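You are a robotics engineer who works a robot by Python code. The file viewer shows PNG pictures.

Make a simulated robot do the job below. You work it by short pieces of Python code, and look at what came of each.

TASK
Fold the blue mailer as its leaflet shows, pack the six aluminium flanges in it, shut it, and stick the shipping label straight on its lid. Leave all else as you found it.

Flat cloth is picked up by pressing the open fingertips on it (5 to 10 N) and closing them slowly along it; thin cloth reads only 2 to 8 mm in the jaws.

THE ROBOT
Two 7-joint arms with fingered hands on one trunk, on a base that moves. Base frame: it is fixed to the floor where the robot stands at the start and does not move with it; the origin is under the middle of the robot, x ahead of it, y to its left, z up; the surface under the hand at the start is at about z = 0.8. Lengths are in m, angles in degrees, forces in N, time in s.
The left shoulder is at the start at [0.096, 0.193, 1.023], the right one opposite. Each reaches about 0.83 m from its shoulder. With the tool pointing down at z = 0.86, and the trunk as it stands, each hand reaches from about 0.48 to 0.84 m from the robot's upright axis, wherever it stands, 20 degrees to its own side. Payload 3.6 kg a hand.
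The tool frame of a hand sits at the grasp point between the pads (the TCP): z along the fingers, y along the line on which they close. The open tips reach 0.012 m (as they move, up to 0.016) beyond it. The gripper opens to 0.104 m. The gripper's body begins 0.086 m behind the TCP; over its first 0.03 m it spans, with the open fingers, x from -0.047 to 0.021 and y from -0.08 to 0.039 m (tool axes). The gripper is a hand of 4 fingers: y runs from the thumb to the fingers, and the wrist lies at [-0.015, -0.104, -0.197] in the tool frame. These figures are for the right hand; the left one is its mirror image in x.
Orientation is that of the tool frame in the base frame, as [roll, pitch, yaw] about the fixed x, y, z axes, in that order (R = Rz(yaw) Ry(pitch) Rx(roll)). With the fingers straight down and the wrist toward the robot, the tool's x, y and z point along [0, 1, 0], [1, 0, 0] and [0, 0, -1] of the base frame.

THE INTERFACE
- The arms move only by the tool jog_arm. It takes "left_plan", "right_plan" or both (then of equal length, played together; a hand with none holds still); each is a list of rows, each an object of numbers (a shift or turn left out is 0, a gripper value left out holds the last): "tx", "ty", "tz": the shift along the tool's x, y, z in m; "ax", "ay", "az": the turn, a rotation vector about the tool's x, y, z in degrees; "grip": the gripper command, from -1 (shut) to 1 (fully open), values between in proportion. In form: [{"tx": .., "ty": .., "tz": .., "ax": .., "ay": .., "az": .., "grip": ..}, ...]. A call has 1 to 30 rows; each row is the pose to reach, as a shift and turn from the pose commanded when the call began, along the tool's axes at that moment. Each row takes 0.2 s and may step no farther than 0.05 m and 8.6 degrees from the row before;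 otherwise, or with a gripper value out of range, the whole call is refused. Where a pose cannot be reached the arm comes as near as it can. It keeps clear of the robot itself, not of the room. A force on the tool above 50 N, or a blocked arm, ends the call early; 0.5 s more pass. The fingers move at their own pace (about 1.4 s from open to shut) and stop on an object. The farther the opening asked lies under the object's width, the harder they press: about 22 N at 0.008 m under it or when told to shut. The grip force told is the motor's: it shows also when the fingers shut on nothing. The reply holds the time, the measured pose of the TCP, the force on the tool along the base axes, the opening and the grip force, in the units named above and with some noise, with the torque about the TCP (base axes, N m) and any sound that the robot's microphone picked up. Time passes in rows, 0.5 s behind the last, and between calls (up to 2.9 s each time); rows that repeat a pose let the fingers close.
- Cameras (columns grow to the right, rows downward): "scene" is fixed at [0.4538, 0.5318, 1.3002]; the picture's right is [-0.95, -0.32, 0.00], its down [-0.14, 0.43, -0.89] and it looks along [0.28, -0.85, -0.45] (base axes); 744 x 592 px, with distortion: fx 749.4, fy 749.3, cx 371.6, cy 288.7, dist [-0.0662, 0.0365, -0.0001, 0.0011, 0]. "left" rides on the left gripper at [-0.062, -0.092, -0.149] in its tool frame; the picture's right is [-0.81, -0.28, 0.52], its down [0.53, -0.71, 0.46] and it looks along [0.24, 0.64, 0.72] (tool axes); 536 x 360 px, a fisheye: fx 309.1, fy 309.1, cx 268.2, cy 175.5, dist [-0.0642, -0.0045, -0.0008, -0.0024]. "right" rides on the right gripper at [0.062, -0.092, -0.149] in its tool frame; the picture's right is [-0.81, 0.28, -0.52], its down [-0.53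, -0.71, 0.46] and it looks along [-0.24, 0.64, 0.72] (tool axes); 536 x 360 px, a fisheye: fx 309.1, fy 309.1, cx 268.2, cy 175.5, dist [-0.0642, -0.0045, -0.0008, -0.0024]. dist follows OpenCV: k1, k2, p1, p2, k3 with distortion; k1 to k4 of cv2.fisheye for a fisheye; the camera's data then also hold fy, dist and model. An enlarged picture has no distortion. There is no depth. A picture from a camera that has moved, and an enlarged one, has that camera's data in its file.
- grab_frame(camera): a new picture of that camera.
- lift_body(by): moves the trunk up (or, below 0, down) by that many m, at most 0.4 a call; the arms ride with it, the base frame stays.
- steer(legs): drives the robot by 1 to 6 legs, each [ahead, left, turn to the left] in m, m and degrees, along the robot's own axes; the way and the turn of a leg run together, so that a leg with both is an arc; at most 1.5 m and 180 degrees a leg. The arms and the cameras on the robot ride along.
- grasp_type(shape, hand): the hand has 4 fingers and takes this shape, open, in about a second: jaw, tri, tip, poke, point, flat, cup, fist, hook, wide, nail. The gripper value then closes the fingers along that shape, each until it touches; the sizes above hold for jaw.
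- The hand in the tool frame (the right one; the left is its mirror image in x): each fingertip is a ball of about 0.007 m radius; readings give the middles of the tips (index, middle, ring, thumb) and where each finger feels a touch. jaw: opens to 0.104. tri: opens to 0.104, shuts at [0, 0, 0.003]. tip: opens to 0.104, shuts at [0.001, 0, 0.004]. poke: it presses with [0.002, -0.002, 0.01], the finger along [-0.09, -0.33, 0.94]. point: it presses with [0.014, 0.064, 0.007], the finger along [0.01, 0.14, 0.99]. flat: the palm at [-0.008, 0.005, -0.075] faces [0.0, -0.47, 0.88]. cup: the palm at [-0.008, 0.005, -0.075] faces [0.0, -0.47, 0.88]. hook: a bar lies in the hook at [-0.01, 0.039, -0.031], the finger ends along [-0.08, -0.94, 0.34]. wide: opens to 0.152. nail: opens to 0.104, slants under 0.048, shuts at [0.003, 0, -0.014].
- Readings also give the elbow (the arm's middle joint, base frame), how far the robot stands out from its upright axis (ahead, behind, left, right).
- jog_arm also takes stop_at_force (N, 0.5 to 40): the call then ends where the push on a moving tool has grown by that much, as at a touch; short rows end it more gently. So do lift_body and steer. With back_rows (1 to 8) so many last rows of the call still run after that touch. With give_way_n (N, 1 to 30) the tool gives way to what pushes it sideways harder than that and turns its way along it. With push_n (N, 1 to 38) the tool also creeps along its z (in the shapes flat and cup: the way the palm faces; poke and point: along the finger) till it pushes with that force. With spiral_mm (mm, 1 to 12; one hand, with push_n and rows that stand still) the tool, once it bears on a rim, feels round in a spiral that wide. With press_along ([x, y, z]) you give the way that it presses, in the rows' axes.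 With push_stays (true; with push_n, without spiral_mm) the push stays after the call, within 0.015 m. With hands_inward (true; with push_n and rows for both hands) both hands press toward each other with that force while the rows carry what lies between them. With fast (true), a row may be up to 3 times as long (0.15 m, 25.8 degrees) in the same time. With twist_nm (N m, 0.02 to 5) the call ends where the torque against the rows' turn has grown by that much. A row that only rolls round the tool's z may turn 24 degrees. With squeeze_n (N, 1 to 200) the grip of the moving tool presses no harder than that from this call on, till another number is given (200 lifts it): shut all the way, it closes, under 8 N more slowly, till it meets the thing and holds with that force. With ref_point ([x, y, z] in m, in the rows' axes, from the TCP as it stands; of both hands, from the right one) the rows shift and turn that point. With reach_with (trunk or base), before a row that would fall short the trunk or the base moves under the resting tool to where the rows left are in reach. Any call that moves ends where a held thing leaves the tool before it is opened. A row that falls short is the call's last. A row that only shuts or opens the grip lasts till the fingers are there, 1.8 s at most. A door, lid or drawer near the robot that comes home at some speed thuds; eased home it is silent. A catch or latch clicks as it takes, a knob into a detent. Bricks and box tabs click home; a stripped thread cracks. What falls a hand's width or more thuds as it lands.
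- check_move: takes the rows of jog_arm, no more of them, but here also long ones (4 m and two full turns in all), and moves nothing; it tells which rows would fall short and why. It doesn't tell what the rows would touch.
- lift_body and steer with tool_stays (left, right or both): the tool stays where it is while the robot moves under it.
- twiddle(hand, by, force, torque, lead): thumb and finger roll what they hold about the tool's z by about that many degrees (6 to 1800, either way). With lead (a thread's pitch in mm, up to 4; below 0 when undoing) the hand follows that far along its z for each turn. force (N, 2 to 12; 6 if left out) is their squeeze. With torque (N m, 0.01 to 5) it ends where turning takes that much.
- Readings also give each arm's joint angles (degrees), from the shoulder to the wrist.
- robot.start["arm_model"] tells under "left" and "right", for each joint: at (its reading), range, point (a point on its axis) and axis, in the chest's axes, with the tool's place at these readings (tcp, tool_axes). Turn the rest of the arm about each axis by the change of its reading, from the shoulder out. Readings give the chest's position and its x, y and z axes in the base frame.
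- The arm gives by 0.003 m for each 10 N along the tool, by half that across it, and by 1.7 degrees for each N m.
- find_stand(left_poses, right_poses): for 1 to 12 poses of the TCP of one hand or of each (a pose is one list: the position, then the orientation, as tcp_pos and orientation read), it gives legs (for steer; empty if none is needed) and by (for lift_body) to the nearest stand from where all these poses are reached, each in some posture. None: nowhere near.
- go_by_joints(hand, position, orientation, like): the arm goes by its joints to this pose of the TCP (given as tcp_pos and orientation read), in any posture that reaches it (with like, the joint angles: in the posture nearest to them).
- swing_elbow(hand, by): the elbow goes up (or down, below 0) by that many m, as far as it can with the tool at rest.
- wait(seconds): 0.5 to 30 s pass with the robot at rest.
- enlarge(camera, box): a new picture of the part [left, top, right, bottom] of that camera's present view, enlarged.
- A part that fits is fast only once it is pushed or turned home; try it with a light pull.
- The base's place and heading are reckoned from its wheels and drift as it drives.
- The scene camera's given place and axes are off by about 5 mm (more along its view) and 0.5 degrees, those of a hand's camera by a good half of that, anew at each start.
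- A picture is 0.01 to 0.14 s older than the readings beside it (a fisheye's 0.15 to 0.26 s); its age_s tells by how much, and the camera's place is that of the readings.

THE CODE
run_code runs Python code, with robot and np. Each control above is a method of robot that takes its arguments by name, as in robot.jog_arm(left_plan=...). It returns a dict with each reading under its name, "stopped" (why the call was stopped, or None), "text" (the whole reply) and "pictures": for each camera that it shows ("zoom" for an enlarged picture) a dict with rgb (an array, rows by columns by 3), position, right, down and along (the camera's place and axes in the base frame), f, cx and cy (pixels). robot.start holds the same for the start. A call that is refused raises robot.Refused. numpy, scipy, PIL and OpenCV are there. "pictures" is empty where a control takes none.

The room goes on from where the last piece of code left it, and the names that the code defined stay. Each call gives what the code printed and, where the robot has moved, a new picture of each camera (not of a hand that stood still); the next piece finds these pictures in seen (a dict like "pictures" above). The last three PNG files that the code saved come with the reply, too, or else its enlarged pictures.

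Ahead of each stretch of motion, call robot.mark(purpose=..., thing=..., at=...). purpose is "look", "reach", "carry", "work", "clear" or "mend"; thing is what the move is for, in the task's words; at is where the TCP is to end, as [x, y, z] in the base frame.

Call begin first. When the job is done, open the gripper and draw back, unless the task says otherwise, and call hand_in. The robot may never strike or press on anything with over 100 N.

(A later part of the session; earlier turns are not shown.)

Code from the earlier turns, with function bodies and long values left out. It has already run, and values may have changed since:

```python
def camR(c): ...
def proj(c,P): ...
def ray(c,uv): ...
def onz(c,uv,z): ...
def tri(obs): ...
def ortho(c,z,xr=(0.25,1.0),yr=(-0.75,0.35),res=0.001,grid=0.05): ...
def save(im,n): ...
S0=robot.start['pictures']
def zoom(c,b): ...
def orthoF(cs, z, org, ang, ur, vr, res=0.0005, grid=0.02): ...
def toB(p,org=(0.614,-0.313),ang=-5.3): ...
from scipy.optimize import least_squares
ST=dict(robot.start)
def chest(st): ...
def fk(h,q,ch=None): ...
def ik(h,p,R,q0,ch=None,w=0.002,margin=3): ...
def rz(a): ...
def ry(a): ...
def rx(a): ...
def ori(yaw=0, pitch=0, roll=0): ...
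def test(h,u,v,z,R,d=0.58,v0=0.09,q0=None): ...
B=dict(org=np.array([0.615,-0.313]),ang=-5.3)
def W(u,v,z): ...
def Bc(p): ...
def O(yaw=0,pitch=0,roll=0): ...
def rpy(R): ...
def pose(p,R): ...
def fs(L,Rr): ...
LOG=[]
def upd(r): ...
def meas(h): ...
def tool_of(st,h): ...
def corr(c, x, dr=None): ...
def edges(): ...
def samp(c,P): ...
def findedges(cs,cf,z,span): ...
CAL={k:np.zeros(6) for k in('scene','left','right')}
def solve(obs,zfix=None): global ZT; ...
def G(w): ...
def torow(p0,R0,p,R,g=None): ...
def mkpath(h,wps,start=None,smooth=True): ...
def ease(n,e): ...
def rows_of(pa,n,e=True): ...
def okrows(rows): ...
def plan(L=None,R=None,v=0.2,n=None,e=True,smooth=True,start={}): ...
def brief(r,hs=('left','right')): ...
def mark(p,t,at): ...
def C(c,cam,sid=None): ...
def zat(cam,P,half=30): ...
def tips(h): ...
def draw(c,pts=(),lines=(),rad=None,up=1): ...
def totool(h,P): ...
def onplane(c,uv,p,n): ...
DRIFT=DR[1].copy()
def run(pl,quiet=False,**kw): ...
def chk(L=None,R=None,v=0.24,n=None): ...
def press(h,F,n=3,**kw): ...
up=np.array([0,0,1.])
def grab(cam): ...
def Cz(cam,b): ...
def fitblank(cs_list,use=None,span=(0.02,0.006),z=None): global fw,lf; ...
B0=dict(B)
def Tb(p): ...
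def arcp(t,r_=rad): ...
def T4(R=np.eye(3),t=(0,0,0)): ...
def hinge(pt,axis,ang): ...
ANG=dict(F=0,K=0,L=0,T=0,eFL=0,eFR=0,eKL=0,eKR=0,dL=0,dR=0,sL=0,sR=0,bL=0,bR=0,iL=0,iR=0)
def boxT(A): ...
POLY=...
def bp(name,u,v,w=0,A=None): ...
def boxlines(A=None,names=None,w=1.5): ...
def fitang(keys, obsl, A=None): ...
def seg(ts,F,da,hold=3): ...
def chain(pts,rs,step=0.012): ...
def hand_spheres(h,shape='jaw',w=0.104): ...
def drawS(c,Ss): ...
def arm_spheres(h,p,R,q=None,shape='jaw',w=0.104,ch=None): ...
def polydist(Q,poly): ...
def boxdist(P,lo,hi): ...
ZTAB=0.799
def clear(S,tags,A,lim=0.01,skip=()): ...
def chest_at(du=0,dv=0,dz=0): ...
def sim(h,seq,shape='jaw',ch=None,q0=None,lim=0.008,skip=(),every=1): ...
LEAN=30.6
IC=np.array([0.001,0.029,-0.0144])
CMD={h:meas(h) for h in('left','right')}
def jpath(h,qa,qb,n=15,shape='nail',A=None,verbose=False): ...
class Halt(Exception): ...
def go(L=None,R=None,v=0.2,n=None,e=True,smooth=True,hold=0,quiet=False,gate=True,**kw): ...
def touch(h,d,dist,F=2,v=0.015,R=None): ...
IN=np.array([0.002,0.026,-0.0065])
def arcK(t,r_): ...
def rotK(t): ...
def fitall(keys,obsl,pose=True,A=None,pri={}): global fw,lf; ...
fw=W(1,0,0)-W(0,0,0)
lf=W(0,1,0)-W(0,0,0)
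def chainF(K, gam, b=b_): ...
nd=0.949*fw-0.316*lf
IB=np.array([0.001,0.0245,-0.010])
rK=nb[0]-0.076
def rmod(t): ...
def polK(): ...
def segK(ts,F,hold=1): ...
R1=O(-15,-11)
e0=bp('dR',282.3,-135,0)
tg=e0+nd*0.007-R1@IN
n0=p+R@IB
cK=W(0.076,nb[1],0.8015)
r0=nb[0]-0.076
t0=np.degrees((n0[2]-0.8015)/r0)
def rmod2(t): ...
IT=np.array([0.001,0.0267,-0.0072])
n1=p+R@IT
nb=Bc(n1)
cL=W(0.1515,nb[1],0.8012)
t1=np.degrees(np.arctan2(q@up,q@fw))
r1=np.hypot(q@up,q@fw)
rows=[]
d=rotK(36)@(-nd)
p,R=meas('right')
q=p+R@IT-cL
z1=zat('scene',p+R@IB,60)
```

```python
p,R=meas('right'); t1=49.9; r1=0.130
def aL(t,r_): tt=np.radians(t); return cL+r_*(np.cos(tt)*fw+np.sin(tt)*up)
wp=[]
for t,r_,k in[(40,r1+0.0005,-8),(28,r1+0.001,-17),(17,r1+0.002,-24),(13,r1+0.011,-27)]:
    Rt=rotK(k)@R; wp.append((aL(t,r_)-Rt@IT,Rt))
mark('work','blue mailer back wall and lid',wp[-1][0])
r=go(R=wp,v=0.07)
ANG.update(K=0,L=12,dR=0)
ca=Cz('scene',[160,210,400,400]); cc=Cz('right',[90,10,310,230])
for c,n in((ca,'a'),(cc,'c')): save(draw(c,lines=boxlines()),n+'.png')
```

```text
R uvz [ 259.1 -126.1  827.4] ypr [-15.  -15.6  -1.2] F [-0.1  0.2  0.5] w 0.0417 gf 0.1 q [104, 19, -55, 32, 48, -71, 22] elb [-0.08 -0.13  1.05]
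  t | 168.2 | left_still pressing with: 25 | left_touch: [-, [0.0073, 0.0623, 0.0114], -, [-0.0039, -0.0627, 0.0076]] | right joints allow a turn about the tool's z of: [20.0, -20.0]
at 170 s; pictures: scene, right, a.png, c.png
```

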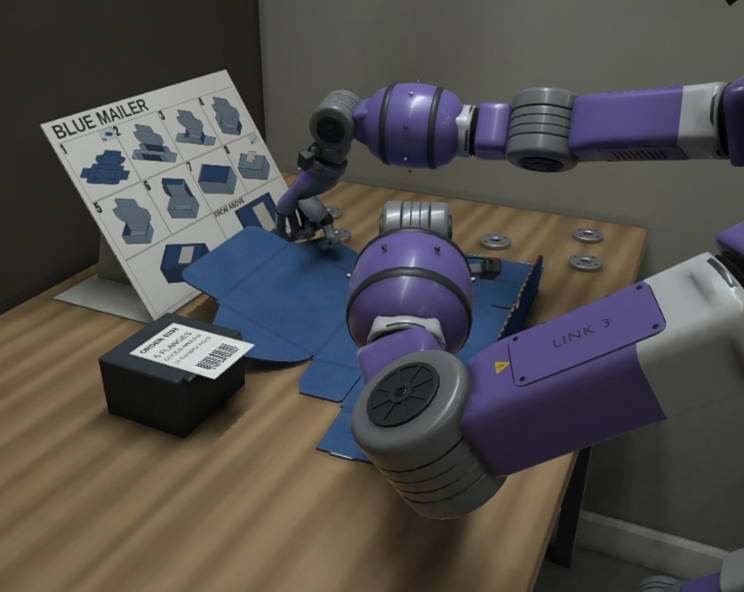

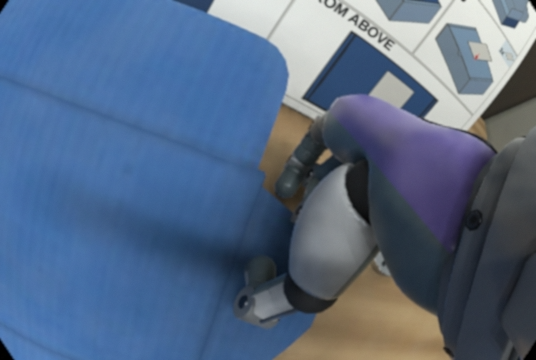

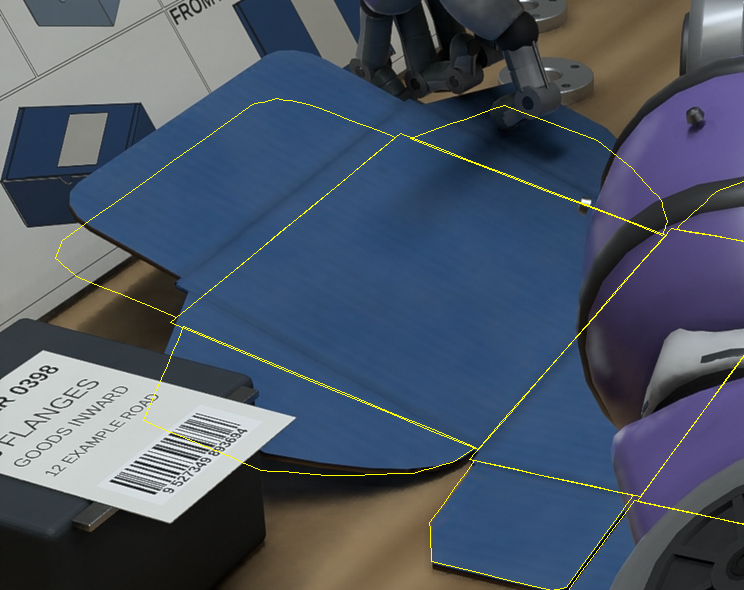

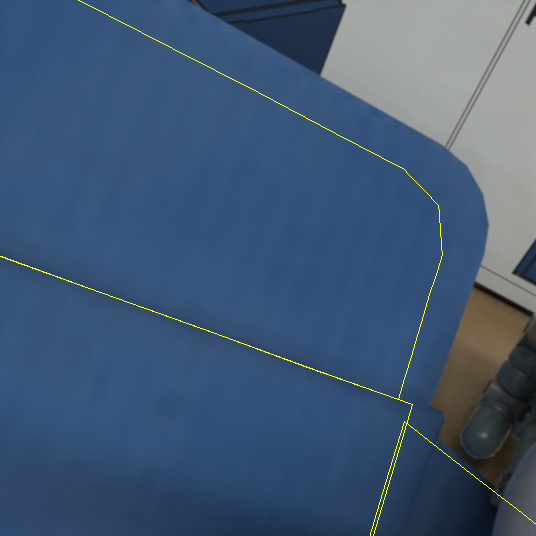

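```python
ob=[(ca,(433,563),'eKL',(133,186.7,1.5)),(ca,(175,282),'L',(298,107,1.5)),(ca,(408,99),'L',(298,-107,1.5)),(cc,(444,410),'L',(298,-107,1.5)),(ca,(476,449),'L',(153,106,1.5))]
fitall(['L'],ob)
for c,n in((ca,'a'),(cc,'c')): save(draw(c,lines=boxlines()),n+'.png')
p,R=meas('right'); T=boxT(ANG)['dR']; print('index in flap frame',((p+R@IC-T[:3,3])@T[:3,:3])*1000)
Lr=ANG['L']
hook=[]
for K,L_,dr_,pit,yaw,uu,ww in[(0,Lr,0,-12,-15,294,-11),(0,Lr,0,-8,-12,268,-11),(10,Lr+12,5,5,-8,266,-8.5),(30,Lr+24,12,18,0,264,-8.5),(50,Lr+24,12,20,12,262,-8.5),(70,Lr+24,12,15,28,262,-8.5),(90,Lr+24,12,5,42,262,-8.5),(108,Lr+24,12,-10,52,262,-8.5)]:
    A=dict(ANG,K=K,L=L_,dR=dr_); R=O(yaw,pit); hook.append((bp('dR',uu,-143,ww,A)-R@IC,R,0.044,A))
q=sim('right',hook,'nail',lim=0.012)
A=dict(ANG,K=110,L=Lr+24)
for yaw,u,v in((-10,0.0,0.225),(-25,-0.01,0.24),(-90,0.0,0.21)):
    sim('left',[(W(u,v,0.814),O(yaw,0),0.1 if yaw>-80 else 0.0,A)],'jaw',lim=0.025,skip=('table','iL','bL','sL'))
```

```text
{'L': 20.1} pose [ 0.6258 -0.3161] -3.0 res mm [1.2 1.4 0.9 1.9 1.1]
index in flap frame [ 292.8232 -132.2404  -17.0642]
0 [ 259. -136.  831.]  [101, 24, -55, 44, 47, -71, 27] {'index/dR': 9, 'thumb/dR': 9, 'curl/dR': 9}
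1 [ 234. -138.  820.]  [93, 33, -54, 62, 46, -71, 32] {'index/dR': 3, 'thumb/dR': 8, 'curl/dR': 4}
2 [ 211. -141.  870.]  [87, 45, -51, 87, 40, -68, 41] {'index/dR': 0, 'curl/dR': 4}
3 [ 150. -145.  924.]  [78, 63, -47, 113, 37, -59, 47] {'index/dR': 0, 'curl/dR': -1}
4 [  96. -150.  945.]  [75, 79, -47, 121, 51, -43, 39] {'index/dR': -1, 'curl/dR': -2}
5 [  36. -156.  951.]  [75, 91, -47, 122, 86, -35, 3] {'index/dR': -1, 'curl/dR': 2}
6 [ -20. -163.  939.]  [76, 95, -48, 122, 106, -46, -22] {'index/dR': -2}
7 [ -63. -169.  916.]  [77, 91, -47, 124, 100, -64, -23] {'index/dR': -1}
0 [ -0. 225. 814.]  [65, 40, -55, 133, 22, -92, 58] {'index/eKL': 9}
0 [-10. 240. 814.]  [67, 51, -56, 134, 32, -77, 47] {'index/eKL': 9}
0 [  0. 210. 814.]  [82, 47, -62, 110, 86, -65, -36] {'ring/eKL': 9, 'index/dL': 0, 'middle/dL': 6, 'ring/dL': 9, 'palm/dL': 0}
at 170 s; pictures: a.png, c.png
```

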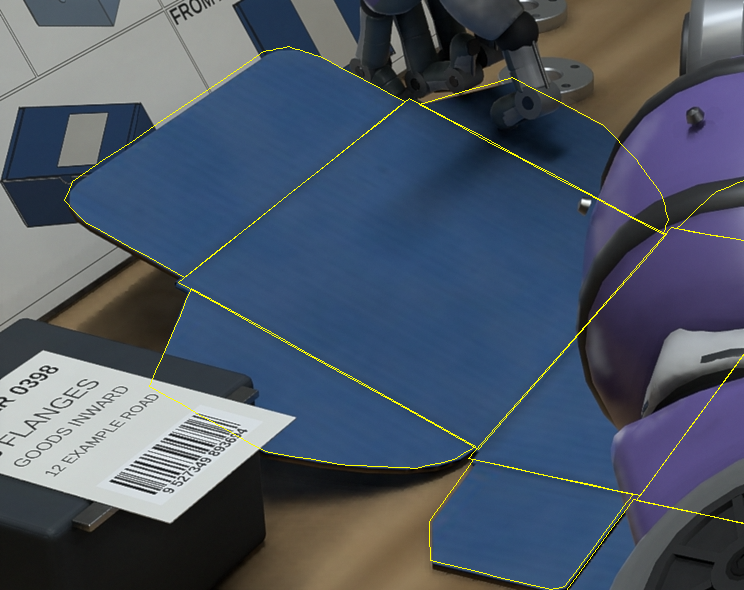

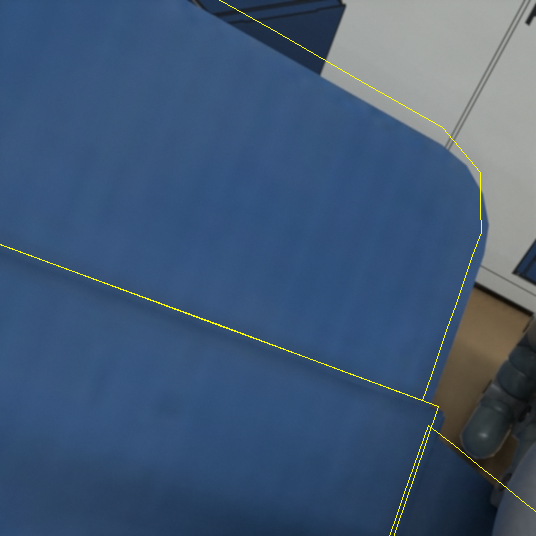

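```python
def clear(S,tags,A,lim=0.01,skip=()):
    T=boxT(A); out={}
    def rep(n,d):
        for i in np.where(d<lim)[0]:
            k=(tags[i],n)
            if k not in skip and tags[i] not in skip and n not in skip: out[k]=min(out.get(k,999),round(d[i]*1000))
    for n in POLY: rep(n,polydist((S[:,:3]-T[n][:3,3])@T[n][:3,:3],POLY[n])-S[:,3]-0.0015)
    P=(S[:,:3]-np.r_[B0['org'],0])@rz(B0['ang'])
    rep('table',boxdist(P,[-.187,-.53,.76],[.65,.6,ZTAB])-S[:,3])
    rep('wall',P[:,1]+0.525-S[:,3]-0.02)
    rep('disp',boxdist(P,[.195,.195,.79],[.33,.32,.868])-S[:,3])
    Q=(P-[.38,0,.8])@ry(LEAN); rep('leaflet',boxdist(Q,[0,-.29,0],[.006,.125,.30])-S[:,3])
    return {f'{a_}/{b_}':int(v) for (a_,b_),v in out.items()}
def simwp(h,wps,shape,A=None,n=10,lim=0.008,skip=(),start=None,q0=None,ch=None):
    pa=mkpath(h,wps,start or CMD[h]); ss=np.linspace(0,pa['L'],n+1)[1:]; ss[-1]-=1e-9; q=np.array(ST[h+'_joint angles'] if q0 is None else q0,float); worst={}; em=0
    for i,s_ in enumerate(ss):
        p=pa['fp'](np.array([s_]))[0]; R=pa['fr'](s_).as_matrix(); w=(pa['fg'](s_)+1)*0.052
        q,e,ea=ik(h,p,R,q,ch); em=max(em,e); S,tags=arm_spheres(h,p,R,q,shape,w,ch)
        for k,v in clear(S,tags,A or ANG,lim,skip).items():
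            if v<worst.get(k,(999,))[0]: worst[k]=(v,i)
    print(h,'ikerr %.4f'%em,q.round(0).astype(int).tolist(),worst); return q
CMD['left']=meas('left'); pl_,Rl=CMD['left']
wl=[(pl_+up*0.018,O(-75,0),G(0.09)),(W(0.015,0.15,0.838),O(-55,0),G(0.085)),(W(0.003,0.225,0.835),O(-25,0),1.0),(W(0.0,0.232,0.8185),O(-18,0),1.0)]
simwp('left',wl,'jaw',n=14,lim=0.012,skip=('table','iL','bL','sL','floor'))
for K in(80,90,100,110,122):
    for L_ in (40,52):
        A=dict(ANG,K=K,L=L_); sim('left',[(wl[-1][0],wl[-1][1],0.104,A)],'jaw',lim=0.02,skip=('table','iL','bL','sL'))
```

```text
left ikerr 0.0000 [72, 48, -61, 133, 29, -82, 56] {}
0 [  0. 232. 818.]  [67, 46, -55, 133, 28, -84, 52] {}
0 [  0. 232. 818.]  [67, 46, -55, 133, 28, -84, 52] {}
0 [  0. 232. 818.]  [67, 46, -55, 133, 28, -84, 52] {'index/eKL': 18}
0 [  0. 232. 818.]  [67, 46, -55, 133, 28, -84, 52] {'index/eKL': 18}
0 [  0. 232. 818.]  [67, 46, -55, 133, 28, -84, 52] {'index/eKL': 12}
0 [  0. 232. 818.]  [67, 46, -55, 133, 28, -84, 52] {'index/eKL': 12}
0 [  0. 232. 818.]  [67, 46, -55, 133, 28, -84, 52] {'index/eKL': 10}
0 [  0. 232. 818.]  [67, 46, -55, 133, 28, -84, 52] {'index/eKL': 10}
0 [  0. 232. 818.]  [67, 46, -55, 133, 28, -84, 52] {'index/eKL': 11}
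0 [  0. 232. 818.]  [67, 46, -55, 133, 28, -84, 52] {'index/eKL': 11}
at 170 s; pictures: none, as the robot has not moved
```

```python
def hk(K,L_,dr_,pit,yaw,uu,ww=-8.5,vv=-140):
    A=dict(ANG,K=K,L=L_,dR=dr_); R=O(yaw,pit); return (bp('dR',uu,vv,ww,A)-R@IC,R,0.044,A)
h1=hk(0,Lr,0,-9,-12,265,-12)
mark('reach','blue mailer back wall and lid',h1[0])
r=go(L=wl,R=[h1[:2]],v=0.2)
r=press('left',14,5,push_stays=True)
save(zat('scene',meas('right')[0],60)['rgb'],'b.png')
```

```text
L uvz [ -2.9 233.8 814.9] ypr [-17.6  -0.4   1.2] F [ 1.2 -1.3  7.1] w 0.102 gf 0.1 q [72, 48, -62, 133, 28, -83, 57] elb [-0.19  0.54  0.96]
R uvz [ 229.  -130.8  813.1] ypr [-11.8  -9.5   0.2] F [ 1.  -0.4  0.2] w 0.0439 gf 0.0 q [94, 33, -56, 62, 47, -71, 33] elb [-0.12 -0.2   1.02]
  t | 174.3 | left_touch: [-, [0.0073, 0.0631, 0.0107], -, -] | right_touch: [[0.0, 0.0289, -0.0199], [-0.0087, 0.029, -0.0222], -, -] | left joints allow a turn about the tool's z of: [230.0, -40.0] | right joints allow a turn about the tool's z of: [60.0, -50.0]
L uvz [ -1.2 233.1 813.8] ypr [-17.7   0.7   1.3] F [-1.9 -0.2 13.3] w 0.1024 gf 0.0 q [72, 48, -62, 134, 26, -83, 57] elb [-0.19  0.55  0.96]
  t | 175.5 | left_mean force: [-1.08, -1.0, 12.03] | left_still pressing with: 14 | left_touch: [-, [0.0067, 0.0617, 0.0109], -, -] | right_mean force: [0.76, -0.22, 0.66] | right_touch: [[-0.0001, 0.0286, -0.0204], [-0.0098, 0.0276, -0.0217], -, -] | left joints allow a turn about the tool's z of: [230.0, -40.0]
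at 176 s; pictures: scene, right, left, b.png
```

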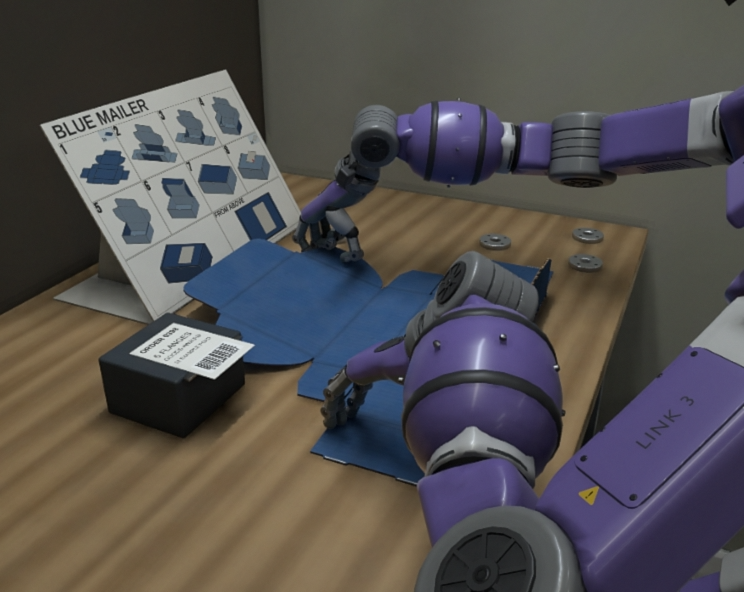

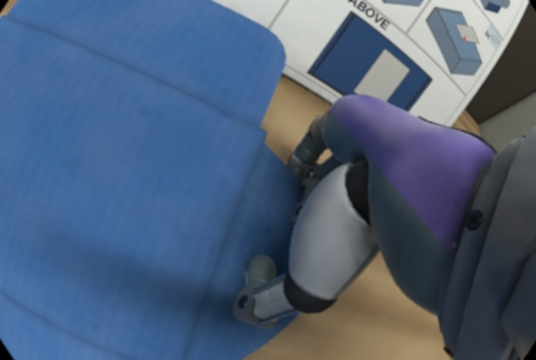

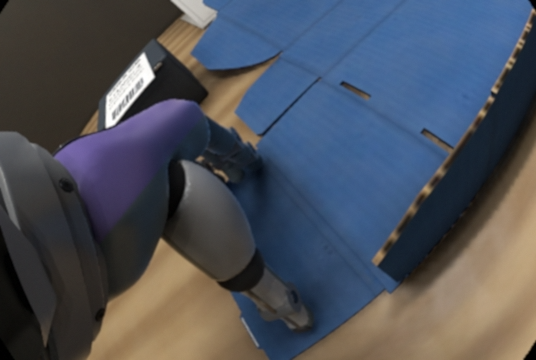

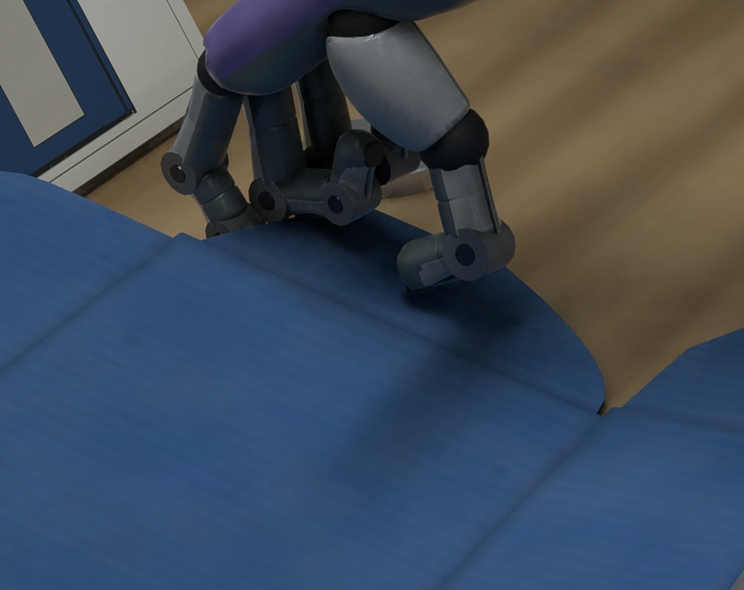

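```python
CMD={h:meas(h) for h in('left','right')}
_hs=hand_spheres
def hand_spheres(h,shape='jaw',w=0.104):
    S,tags=_hs('right',shape,w)
    if shape in('nail','point'):
        k=[i for i,t in enumerate(tags) if t!='curl']; S=list(S[k]); tags=[tags[i] for i in k]
        for pts in([(-.009,-.003,-.0476),(-.009,.003,-.029),(-.010,.027,-.029),(-.011,.028,-.078)],[(-.025,-.008,-.0546),(-.026,-.002,-.036),(-.028,.022,-.035),(-.032,.024,-.08)]):
            c=chain(pts,[.007,.007,.007,.011],0.006); S+=c; tags+=['curl']*len(c)
        S=np.array(S)
    if h=='left': S[:,0]*=-1
    return S,tags
ca=Cz('scene',[160,210,420,470]); cc=Cz('left',[180,0,480,300]); cd=Cz('right',[90,10,310,230])
ANG['L']=14
for c,n in((ca,'a'),(cc,'b'),(cd,'c')): save(draw(c,lines=boxlines()),n+'.png')
```

```text
at 176 s; pictures: a.png, b.png, c.png
```

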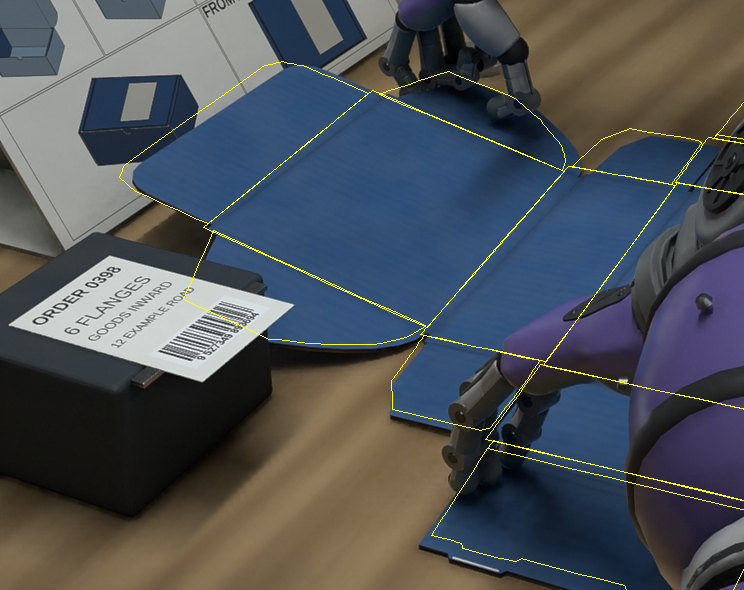

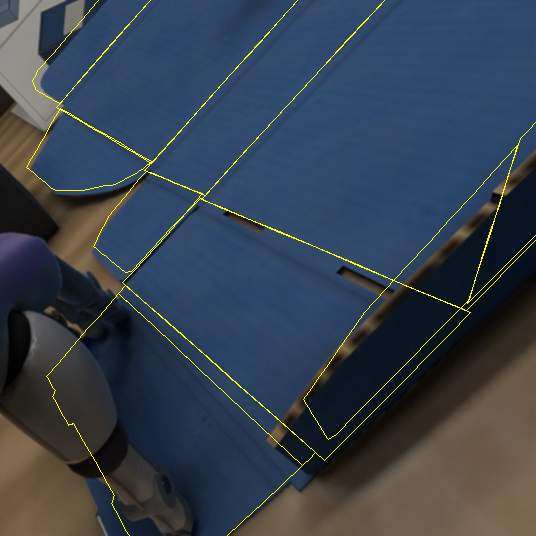

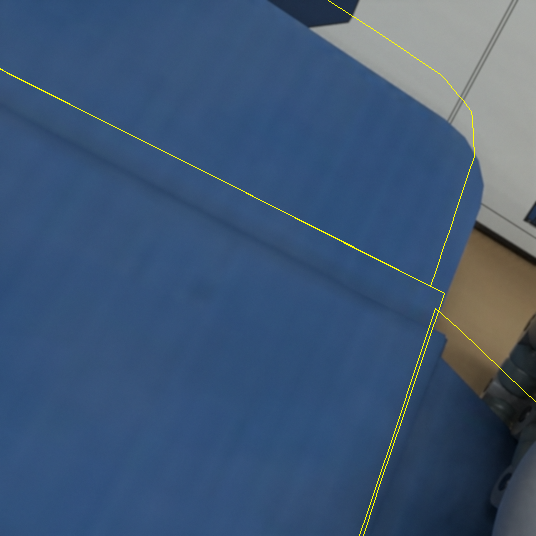

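```python
ob=[(ca,(391,415),'eKL',(133,186.7,1.5)),(ca,(419,546),'iL',(70.5,272.3,1.5)),(ca,(207,224),'L',(298,107,1.5)),(ca,(383,93),'L',(298,-107,1.5)),(ca,(577,168),'L',(153,-106,1.5)),(ca,(425,331),'L',(153,106,1.5)),
(cd,(446,335),'L',(298,-107,1.5)),(cc,(92,250),'eKL',(133,186.7,1.5)),(cc,(300,489),'sL',(-77.5,193,1.5)),(cc,(268,439),'eFL',(-133,186.7,1.5))]
fitall(['L','F'],ob)
for c,n in((ca,'a'),(cc,'b')): save(draw(c,lines=boxlines()),n+'.png')
p,R=meas('right'); T=boxT(ANG)['dR']; print('index in flap frame',((p+R@IC-T[:3,3])@T[:3,:3])*1000); brief(r)
def edge_u(v): return 292-22*(abs(v)-106)/66
hook=[hk(K,L_,dr_,pit,yaw,edge_u(140)-ov) for K,L_,dr_,pit,yaw,ov in[(0,24,3,-10,-12,4),(8,32,5,-10,-12,6),(20,41,9,-8,-8,8),(35,48,12,-5,0,9),(55,48,12,0,15,11),(75,48,12,0,32,14),(95,48,12,-5,45,17),(108,48,12,-12,52,18),(120,48,12,-20,55,18)]]
q=sim('right',hook,'nail',lim=0.012)
```

```text
{'L': 13.9, 'F': 87.1} pose [ 0.6193 -0.3061] -5.25 res mm [1.4 1.9 2.5 3.6 5.4 1.5 3.4 1.8 1.9 1.4]
index in flap frame [ 272.2531 -136.0435   -6.5192]
L uvz [ -3.  223.4 813.8] ypr [-15.5   0.7   1.3] F [-1.9 -0.3 13.3] w 0.1024 gf 0.0 q [72, 48, -62, 134, 26, -83, 57] elb [-0.2   0.53  0.96]
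R uvz [ 239.6 -131.9  814.1] ypr [-9.5 -9.5  0.2] F [ 0.6  0.6 -0.1] w 0.0434 gf 0.1 q [93, 33, -56, 62, 47, -71, 33] elb [-0.11 -0.22  1.02]
  t | 175.5 | left_mean force: [-1.08, -1.0, 12.03] | left_still pressing with: 14 | left_touch: [-, [0.0067, 0.0617, 0.0109], -, -] | right_mean force: [0.76, -0.22, 0.66] | right_touch: [[-0.0001, 0.0286, -0.0204], [-0.0098, 0.0276, -0.0217], -, -] | left joints allow a turn about the tool's z of: [230.0, -40.0]
0 [ 238. -135.  836.]  [95, 34, -56, 64, 47, -75, 36] {'index/dR': 0, 'curl/dR': -2}
1 [ 218. -135.  877.]  [96, 38, -54, 74, 49, -82, 39] {'index/dR': 0, 'curl/dR': -2}
2 [ 178. -138.  921.]  [96, 46, -52, 90, 52, -87, 40] {'index/dR': 0, 'curl/dR': -2}
3 [ 124. -142.  951.]  [93, 57, -48, 106, 59, -86, 39] {'index/dR': 0, 'curl/dR': 1}
4 [  66. -149.  964.]  [87, 72, -44, 120, 70, -73, 29] {'index/dR': -1, 'curl/dR': 2}
5 [  10. -157.  957.]  [82, 86, -45, 125, 87, -60, 7] {'index/dR': -1, 'curl/dR': 6}
6 [ -40. -163.  933.]  [80, 92, -48, 128, 97, -58, -10] {'index/dR': -1}
7 [ -67. -166.  911.]  [79, 91, -49, 130, 96, -64, -14] {'index/L': 10, 'index/dR': -1}
8 [ -88. -168.  887.]  [78, 88, -51, 132, 89, -71, -12] {'index/L': 5, 'index/eFR': 11, 'index/dR': -2}
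at 176 s; pictures: a.png, b.png
```

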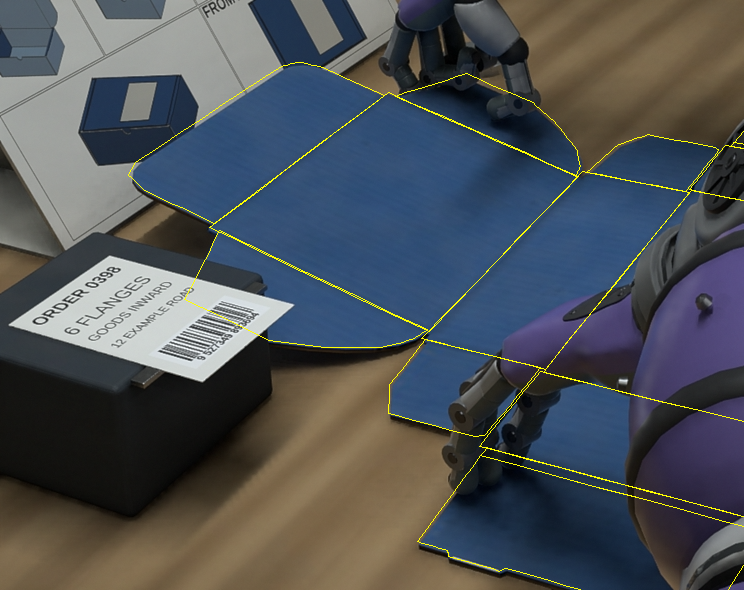

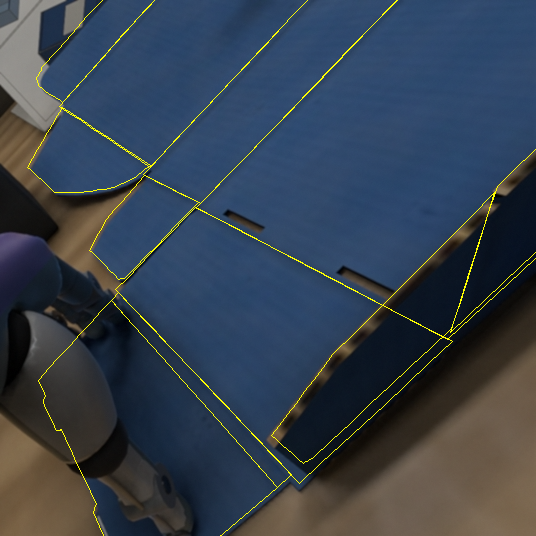

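```python
SOFF=np.zeros(3)
def C(c,cam,sid=None):
    d=corr(c,CAL[cam],SOFF if cam=='scene' else DRIFT); d['cam']=cam; d['raw']=c; return d
def fitall(keys,obsl,pose=True,A=None,pri={},drift=True):
    A=A or ANG; b0=np.r_[B['org'],B['ang']]; s0=SOFF.copy(); nk=len(keys)
    def cam(c,so):
        if abs(c['position'][1]-0.53)>0.03: return c
        raw=c.get('raw')
        return corr(raw,CAL['scene'],so) if raw is not None else corr(c,np.zeros(6),so)
    def f(x):
        A2=dict(A); A2.update(zip(keys,x)); r=[]
        if pose: B['org']=b0[:2]+x[nk:nk+2]/1000; B['ang']=b0[2]+x[nk+2]
        so=s0+(x[nk+3:]*[.001,.001,.0175] if drift else 0)
        T=boxT(A2); cache={}
        for c,uv,pn,q in obsl:
            if id(c) not in cache: cache[id(c)]=cam(c,so)
            c2=cache[id(c)]; P=(T[pn]@np.r_[np.array(q)/1000,1])[:3]; r+=list(np.cross(P-c2['position'],ray(c2,uv))*1000)
        r+=[(A2[k]-v)/s for k,(v,s) in pri.items()]
        r+=list(x[nk:]/[30,30,10,2.5,2.5,.25])
        return np.array(r)
    s=least_squares(f,np.r_[[A[k] for k in keys],np.zeros(6)].astype(float),loss='soft_l1',f_scale=1.5); r=f(s.x); A.update({k:float(v) for k,v in zip(keys,s.x)})
    if drift: SOFF[:]=s0+s.x[nk+3:]*[.001,.001,.0175]
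    print({k:round(A[k],1) for k in keys},'pose',B['org'],round(B['ang'],2),'soff',SOFF,'res mm',np.linalg.norm(r[:3*len(obsl)].reshape(-1,3),axis=1).round(1))
    global fw,lf
    fw=W(1,0,0)-W(0,0,0); lf=W(0,1,0)-W(0,0,0)
ob2=[o for o in ob if o[3]!=(153,-106,1.5)]+[(cc,(150,167),'L',(153,106,1.5)),(cc,(341,268),'floor',(-24.5,109.5,1.5)),(cc,(226,211),'floor',(55.5,109.5,1.5))]
fitall(['L','F'],ob2)
p,R=meas('right'); T=boxT(ANG)['dR']; print('index in flap frame',((p+R@IC-T[:3,3])@T[:3,:3])*1000)
hook=[hk(K,L_,dr_,pit,yaw,edge_u(140)-ov) for K,L_,dr_,pit,yaw,ov in[(0,24,3,-10,-11,5),(8,32,5,-10,-11,6),(20,41,9,-8,-8,8),(35,48,12,-5,0,9),(55,48,12,0,15,11),(75,48,12,0,32,14)]]
mark('work','blue mailer back wall and lid',hook[-1][0])
r=go(R=[x[:2] for x in hook[:4]],v=0.09)
save(draw(Cz('scene',[160,60,560,470]),lines=boxlines(hook[3][3])),'a.png'); save(zat('scene',meas('right')[0],50)['rgb'],'b.png')
```

```text
{'L': 14.6, 'F': 88.3} pose [ 0.6172 -0.3047] -5.59 soff [-0.003   0.0005 -0.0126] res mm [1.7 0.7 1.7 1.8 0.7 1.3 1.9 0.5 0.3 0.9 1.3 1.6]
index in flap frame [ 275.0937 -135.625    -8.8156]
R uvz [ 124.2 -141.4  951.3] ypr [ 0.1 -5.1  0.1] F [ 1.3 -1.2 -0.4] w 0.0431 gf 0.1 q [92, 57, -47, 106, 59, -87, 39] elb [-0.18 -0.32  1.05]
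  t | 178.4 | left_still pressing with: 14 | left_touch: [-, [0.0077, 0.0631, 0.0109], -, -] | right_touch: [[0.0028, 0.0248, -0.0169], [-0.009, 0.0186, -0.0229], -, -] | right joints allow a turn about the tool's z of: [150.0, -120.0]
at 178 s; pictures: scene, right, a.png, b.png
```

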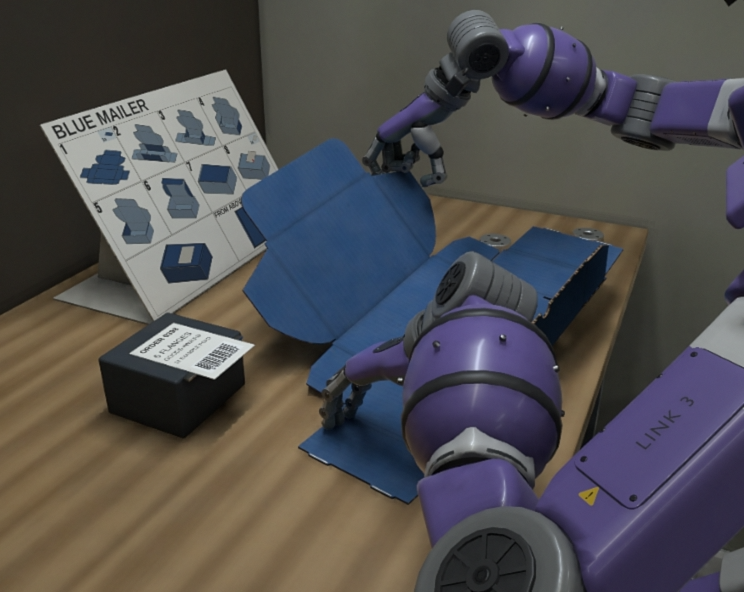

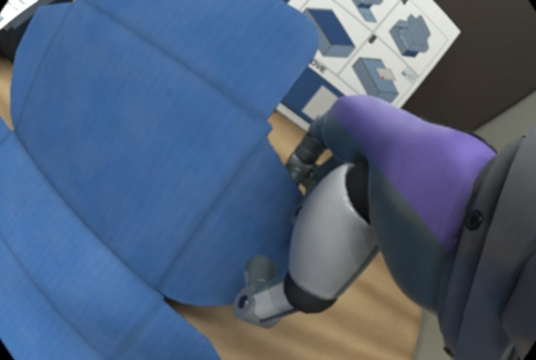

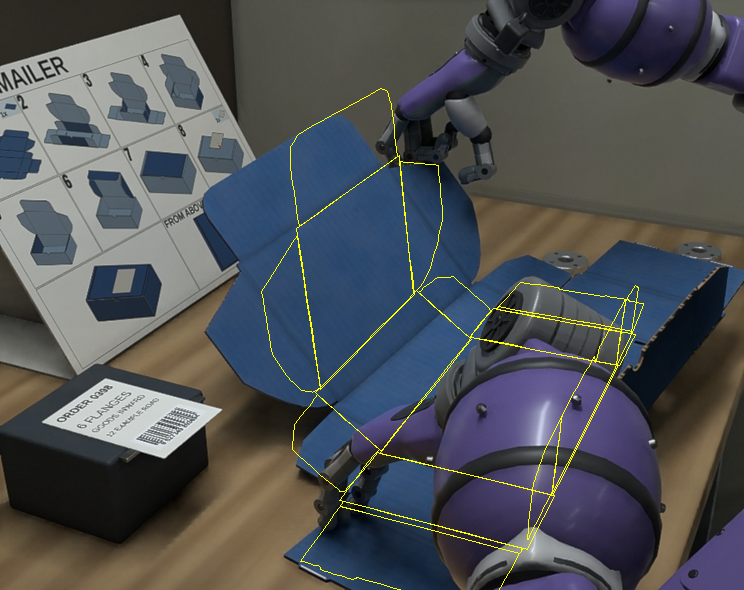

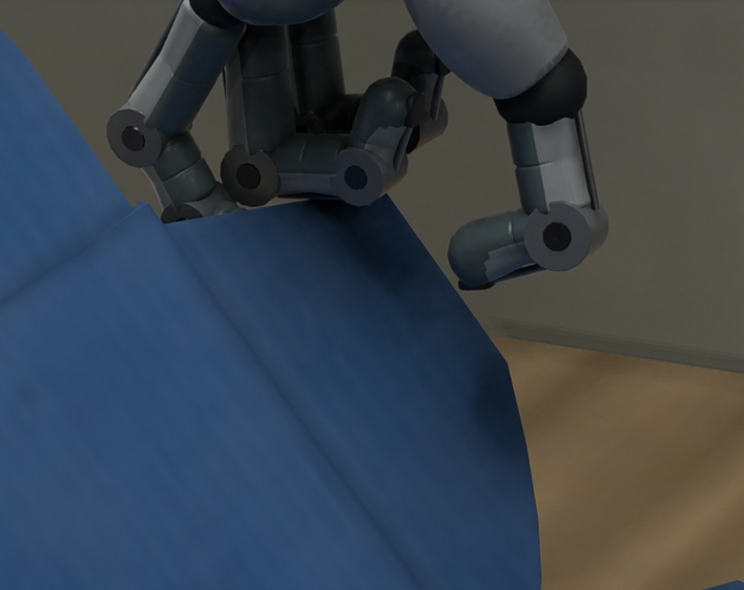

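```python
ca=Cz('scene',[200,130,460,420]); cb=Cz('scene',[440,190,660,370]); cc=Cz('left',[180,0,536,356]); cd=Cz('scene',[280,370,460,520])
save(cb['rgb'],'a.png');save(cc['rgb'],'b.png');save(cd['rgb'],'c.png')
print(LOG[-1]['left_touch'],LOG[-1]['left_contact_force'])
```

```text
[None, [0.0077, 0.0631, 0.0109], None, None] [-0.4, 1.2, 13.8]
at 178 s; pictures: a.png, b.png, c.png
```

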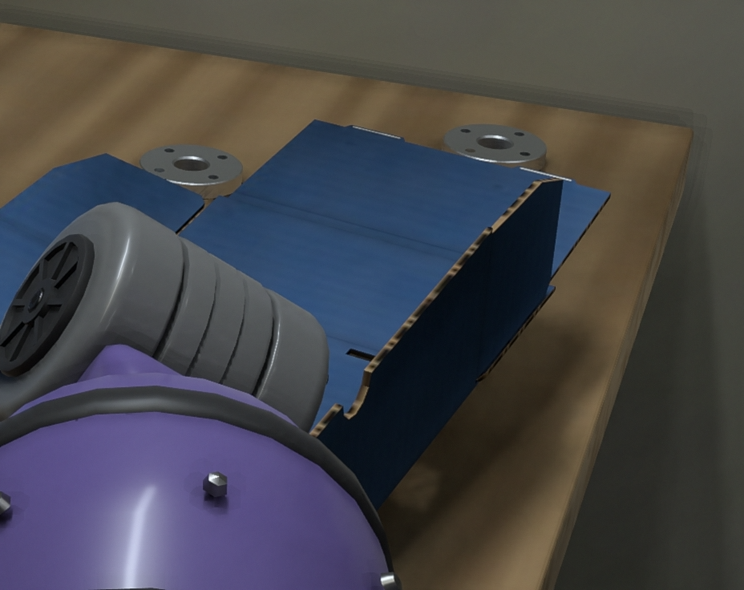

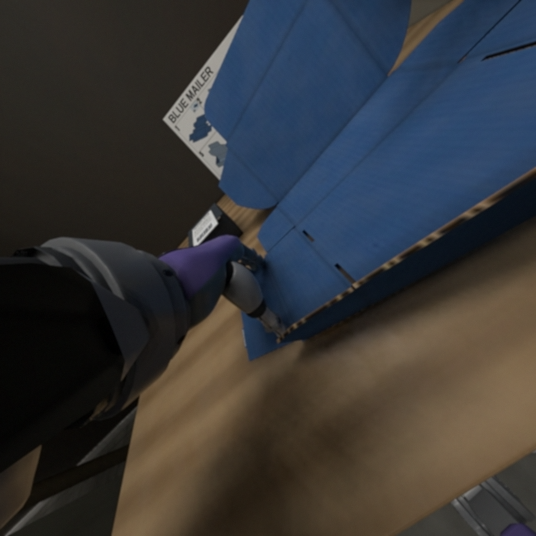

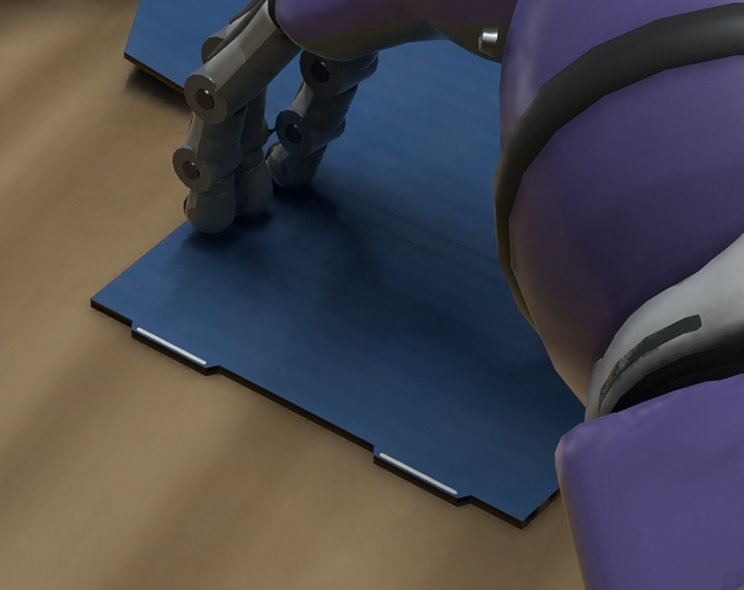

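```python
_boxT=boxT
def boxT(A):
    T=_boxT(A)
    if A.get('root')=='iL':
        M=_boxT(dict(A,sL=0,bL=0,iL=0))['iL']@np.linalg.inv(T['iL']); T={k:M@v for k,v in T.items()}
    return T
Bsave=dict(B); A3=dict(ANG,root='iL',sL=4,bL=4,iL=4,K=20,L=40); B['ang']=-18; B['org']=np.array([0.57,-0.30])
ob3=[(cd,(91,298),'iL',(70.5,272.3,1.5)),(cd,(524,522),'iL',(-70.5,272.3,1.5)),(cd,(124,54),'eKL',(133,186.7,1.5)),(cb,(315,120),'iR',(70.5,-272.3,1.5)),(cb,(610,193),'iR',(-70.5,-272.3,1.5)),(cb,(556,287),'sR',(-77.5,-193,1.5)),(cb,(490,230),'F',(-151,-115,0)),(cb,(368,371),'F',(-151,-11,0)),(cb,(338,407),'F',(-151,11,0)),(cb,(105,153),'eKR',(133,-186.7,1.5))]
sc=C(seen['scene'],'scene'); ob3+=[(sc,(357,167),'L',(298,-107,1.5)),(sc,(332,343),'L',(153,106,1.5)),(sc,(243,290),'dL',(270,172,1.5))]
fitall(['sL','iL','K','L','F','sR'],ob3,A=A3,pri={'F':(88,1),'sR':(-2,2),'sL':(4,6)},drift=False)
save(draw(C(zoom('scene',[200,100,680,520]),'scene'),lines=boxlines(A3)),'a.png')
for pn,q in[('iR',(70.5,-272.3)),('iR',(-70.5,-272.3)),('floor',(0,0)),('eFR',(-133,-186.7)),('sR',(-77,-193))]: print(pn,q,Tb(bp(pn,*q,0,A3)).round(3))
FL0=[Tb(onz(C(S0['scene'],'scene'),uv,0.807)) for uv in[(495,239),(586,261),(588,233),(335,233),(328,211)]]; print(np.round(FL0,3))
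```

```text
{'sL': 3.2, 'iL': 3.3, 'K': 12.3, 'L': 38.5, 'F': 87.9, 'sR': -1.1} pose [ 0.5731 -0.2767] -19.11 soff [-0.003   0.0005 -0.0126] res mm [ 1.   0.7  0.6  0.8  0.2  1.   0.9  0.8  0.3  2.4 18.4  7.9  0.6]
iR (70.5, -272.3) [-0.043 -0.242  0.879]
iR (-70.5, -272.3) [-0.18  -0.208  0.879]
floor (0, 0) [-0.047  0.036  0.832]
eFR (-133, -186.7) [-0.164 -0.114  0.922]
sR (-77, -193) [-0.167 -0.131  0.866]
[[ 0.037 -0.343  0.807]
 [-0.121 -0.313  0.807]
 [-0.106 -0.436  0.807]
 [ 0.299 -0.257  0.807]
 [ 0.357 -0.349  0.807]]
at 178 s; pictures: a.png
```

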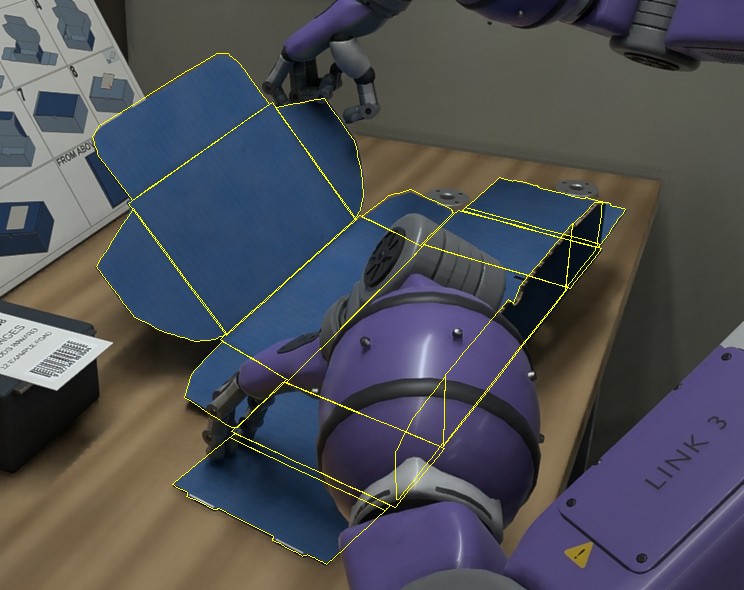

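```python
B.update(Bsave); fw=W(1,0,0)-W(0,0,0); lf=W(0,1,0)-W(0,0,0)
h0=hk(0,20.5,0,-10,-11,edge_u(140)-4,-9.5)
mark('mend','blue mailer',h0[0])
r=go(R=[hook[2][:2],hook[1][:2],h0[:2]],v=0.07)
ANG.update(K=0,L=20,dR=0)
ca=Cz('scene',[160,210,420,470]); cc=Cz('left',[180,0,480,300]); cd=Cz('right',[90,10,310,230])
for c,n in((ca,'a'),(cc,'b'),(cd,'c')): save(draw(c,lines=boxlines()),n+'.png')
```

```text
R uvz [ 242.3 -134.6  824.7] ypr [-10.9 -10.   -0.1] F [-0.1  0.7  0.7] w 0.0428 gf 0.1 q [95, 33, -56, 63, 47, -74, 35] elb [-0.1  -0.22  1.02]
  t | 181.7 | left_still pressing with: 14 | left_touch: [-, [0.0074, 0.0625, 0.0107], -, -] | right_touch: [[0.0043, 0.0338, -0.0069], -, -, -] | right joints allow a turn about the tool's z of: [60.0, -50.0]
at 182 s; pictures: scene, right, a.png, b.png, c.png
```

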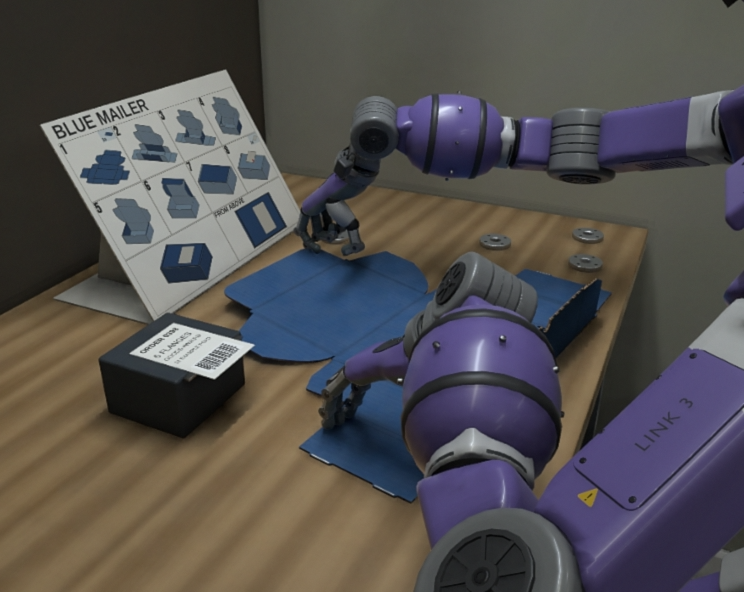

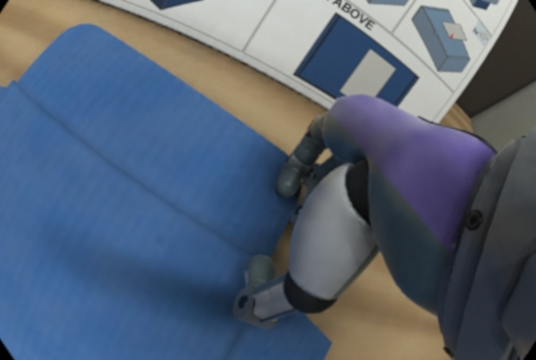

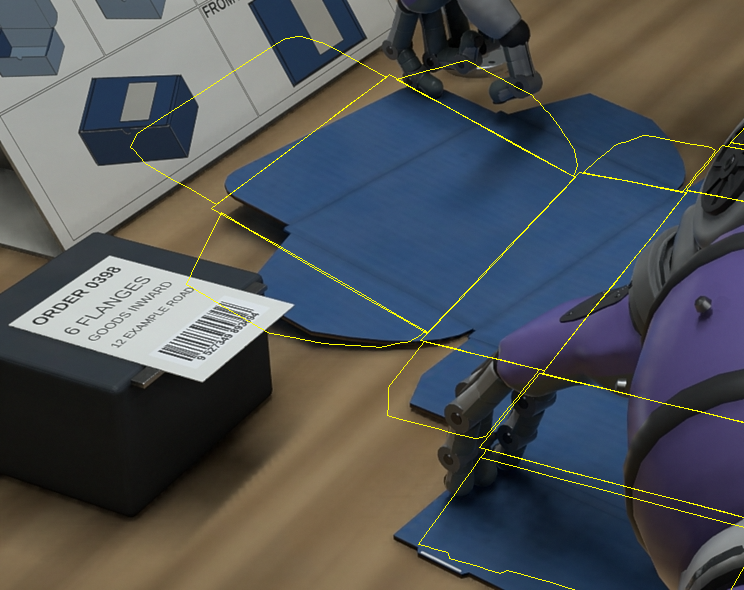

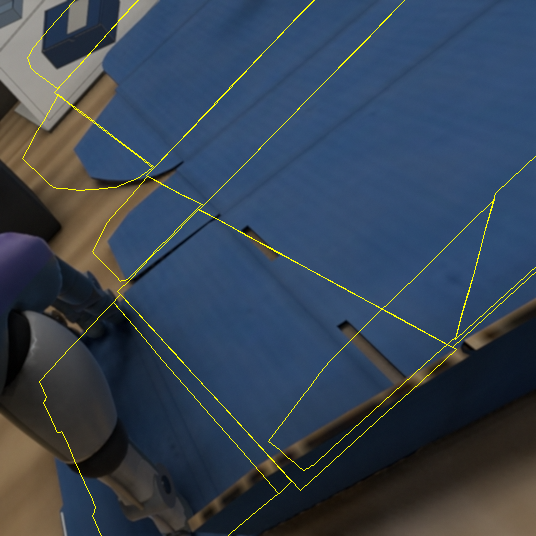

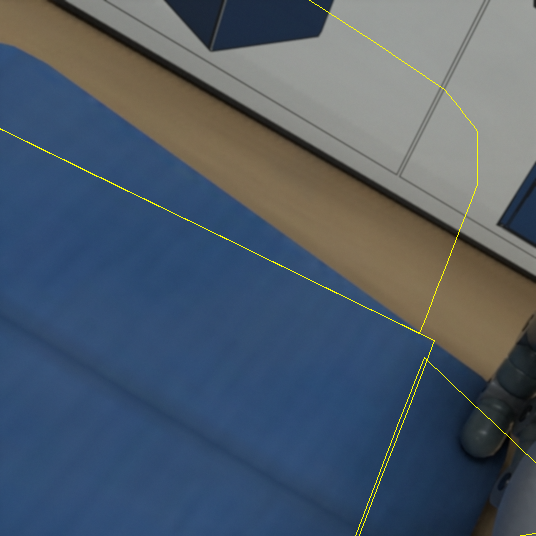

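```python
p,R=CMD['right']; mark('mend','blue mailer',p+up*0.08)
r=go(R=[(p+up*0.04-lf*0.01,R),(p+up*0.075-lf*0.015+fw*0.01,R)],v=0.15)
B.update(org=np.array([0.572,-0.279]),ang=-19.1)
ca=Cz('scene',[200,210,460,470]); cc=Cz('left',[180,0,480,300]); cd=Cz('scene',[480,230,640,370])
for c,n in((ca,'a'),(cc,'b'),(cd,'c')): save(draw(c,lines=boxlines()),n+'.png')
```

```text
R uvz [ 251.4 -150.   900.9] ypr [-10.9 -10.1  -0.1] F [-1.1 -0.3  0.1] w 0.0441 gf 0.1 q [102, 34, -53, 62, 49, -81, 30] elb [-0.09 -0.23  1.05]
  t | 183.0 | left_still pressing with: 14 | left_touch: [-, [0.0072, 0.0617, 0.011], -, -] | right joints allow a turn about the tool's z of: [60.0, -50.0]
at 183 s; pictures: scene, right, a.png, b.png, c.png
```

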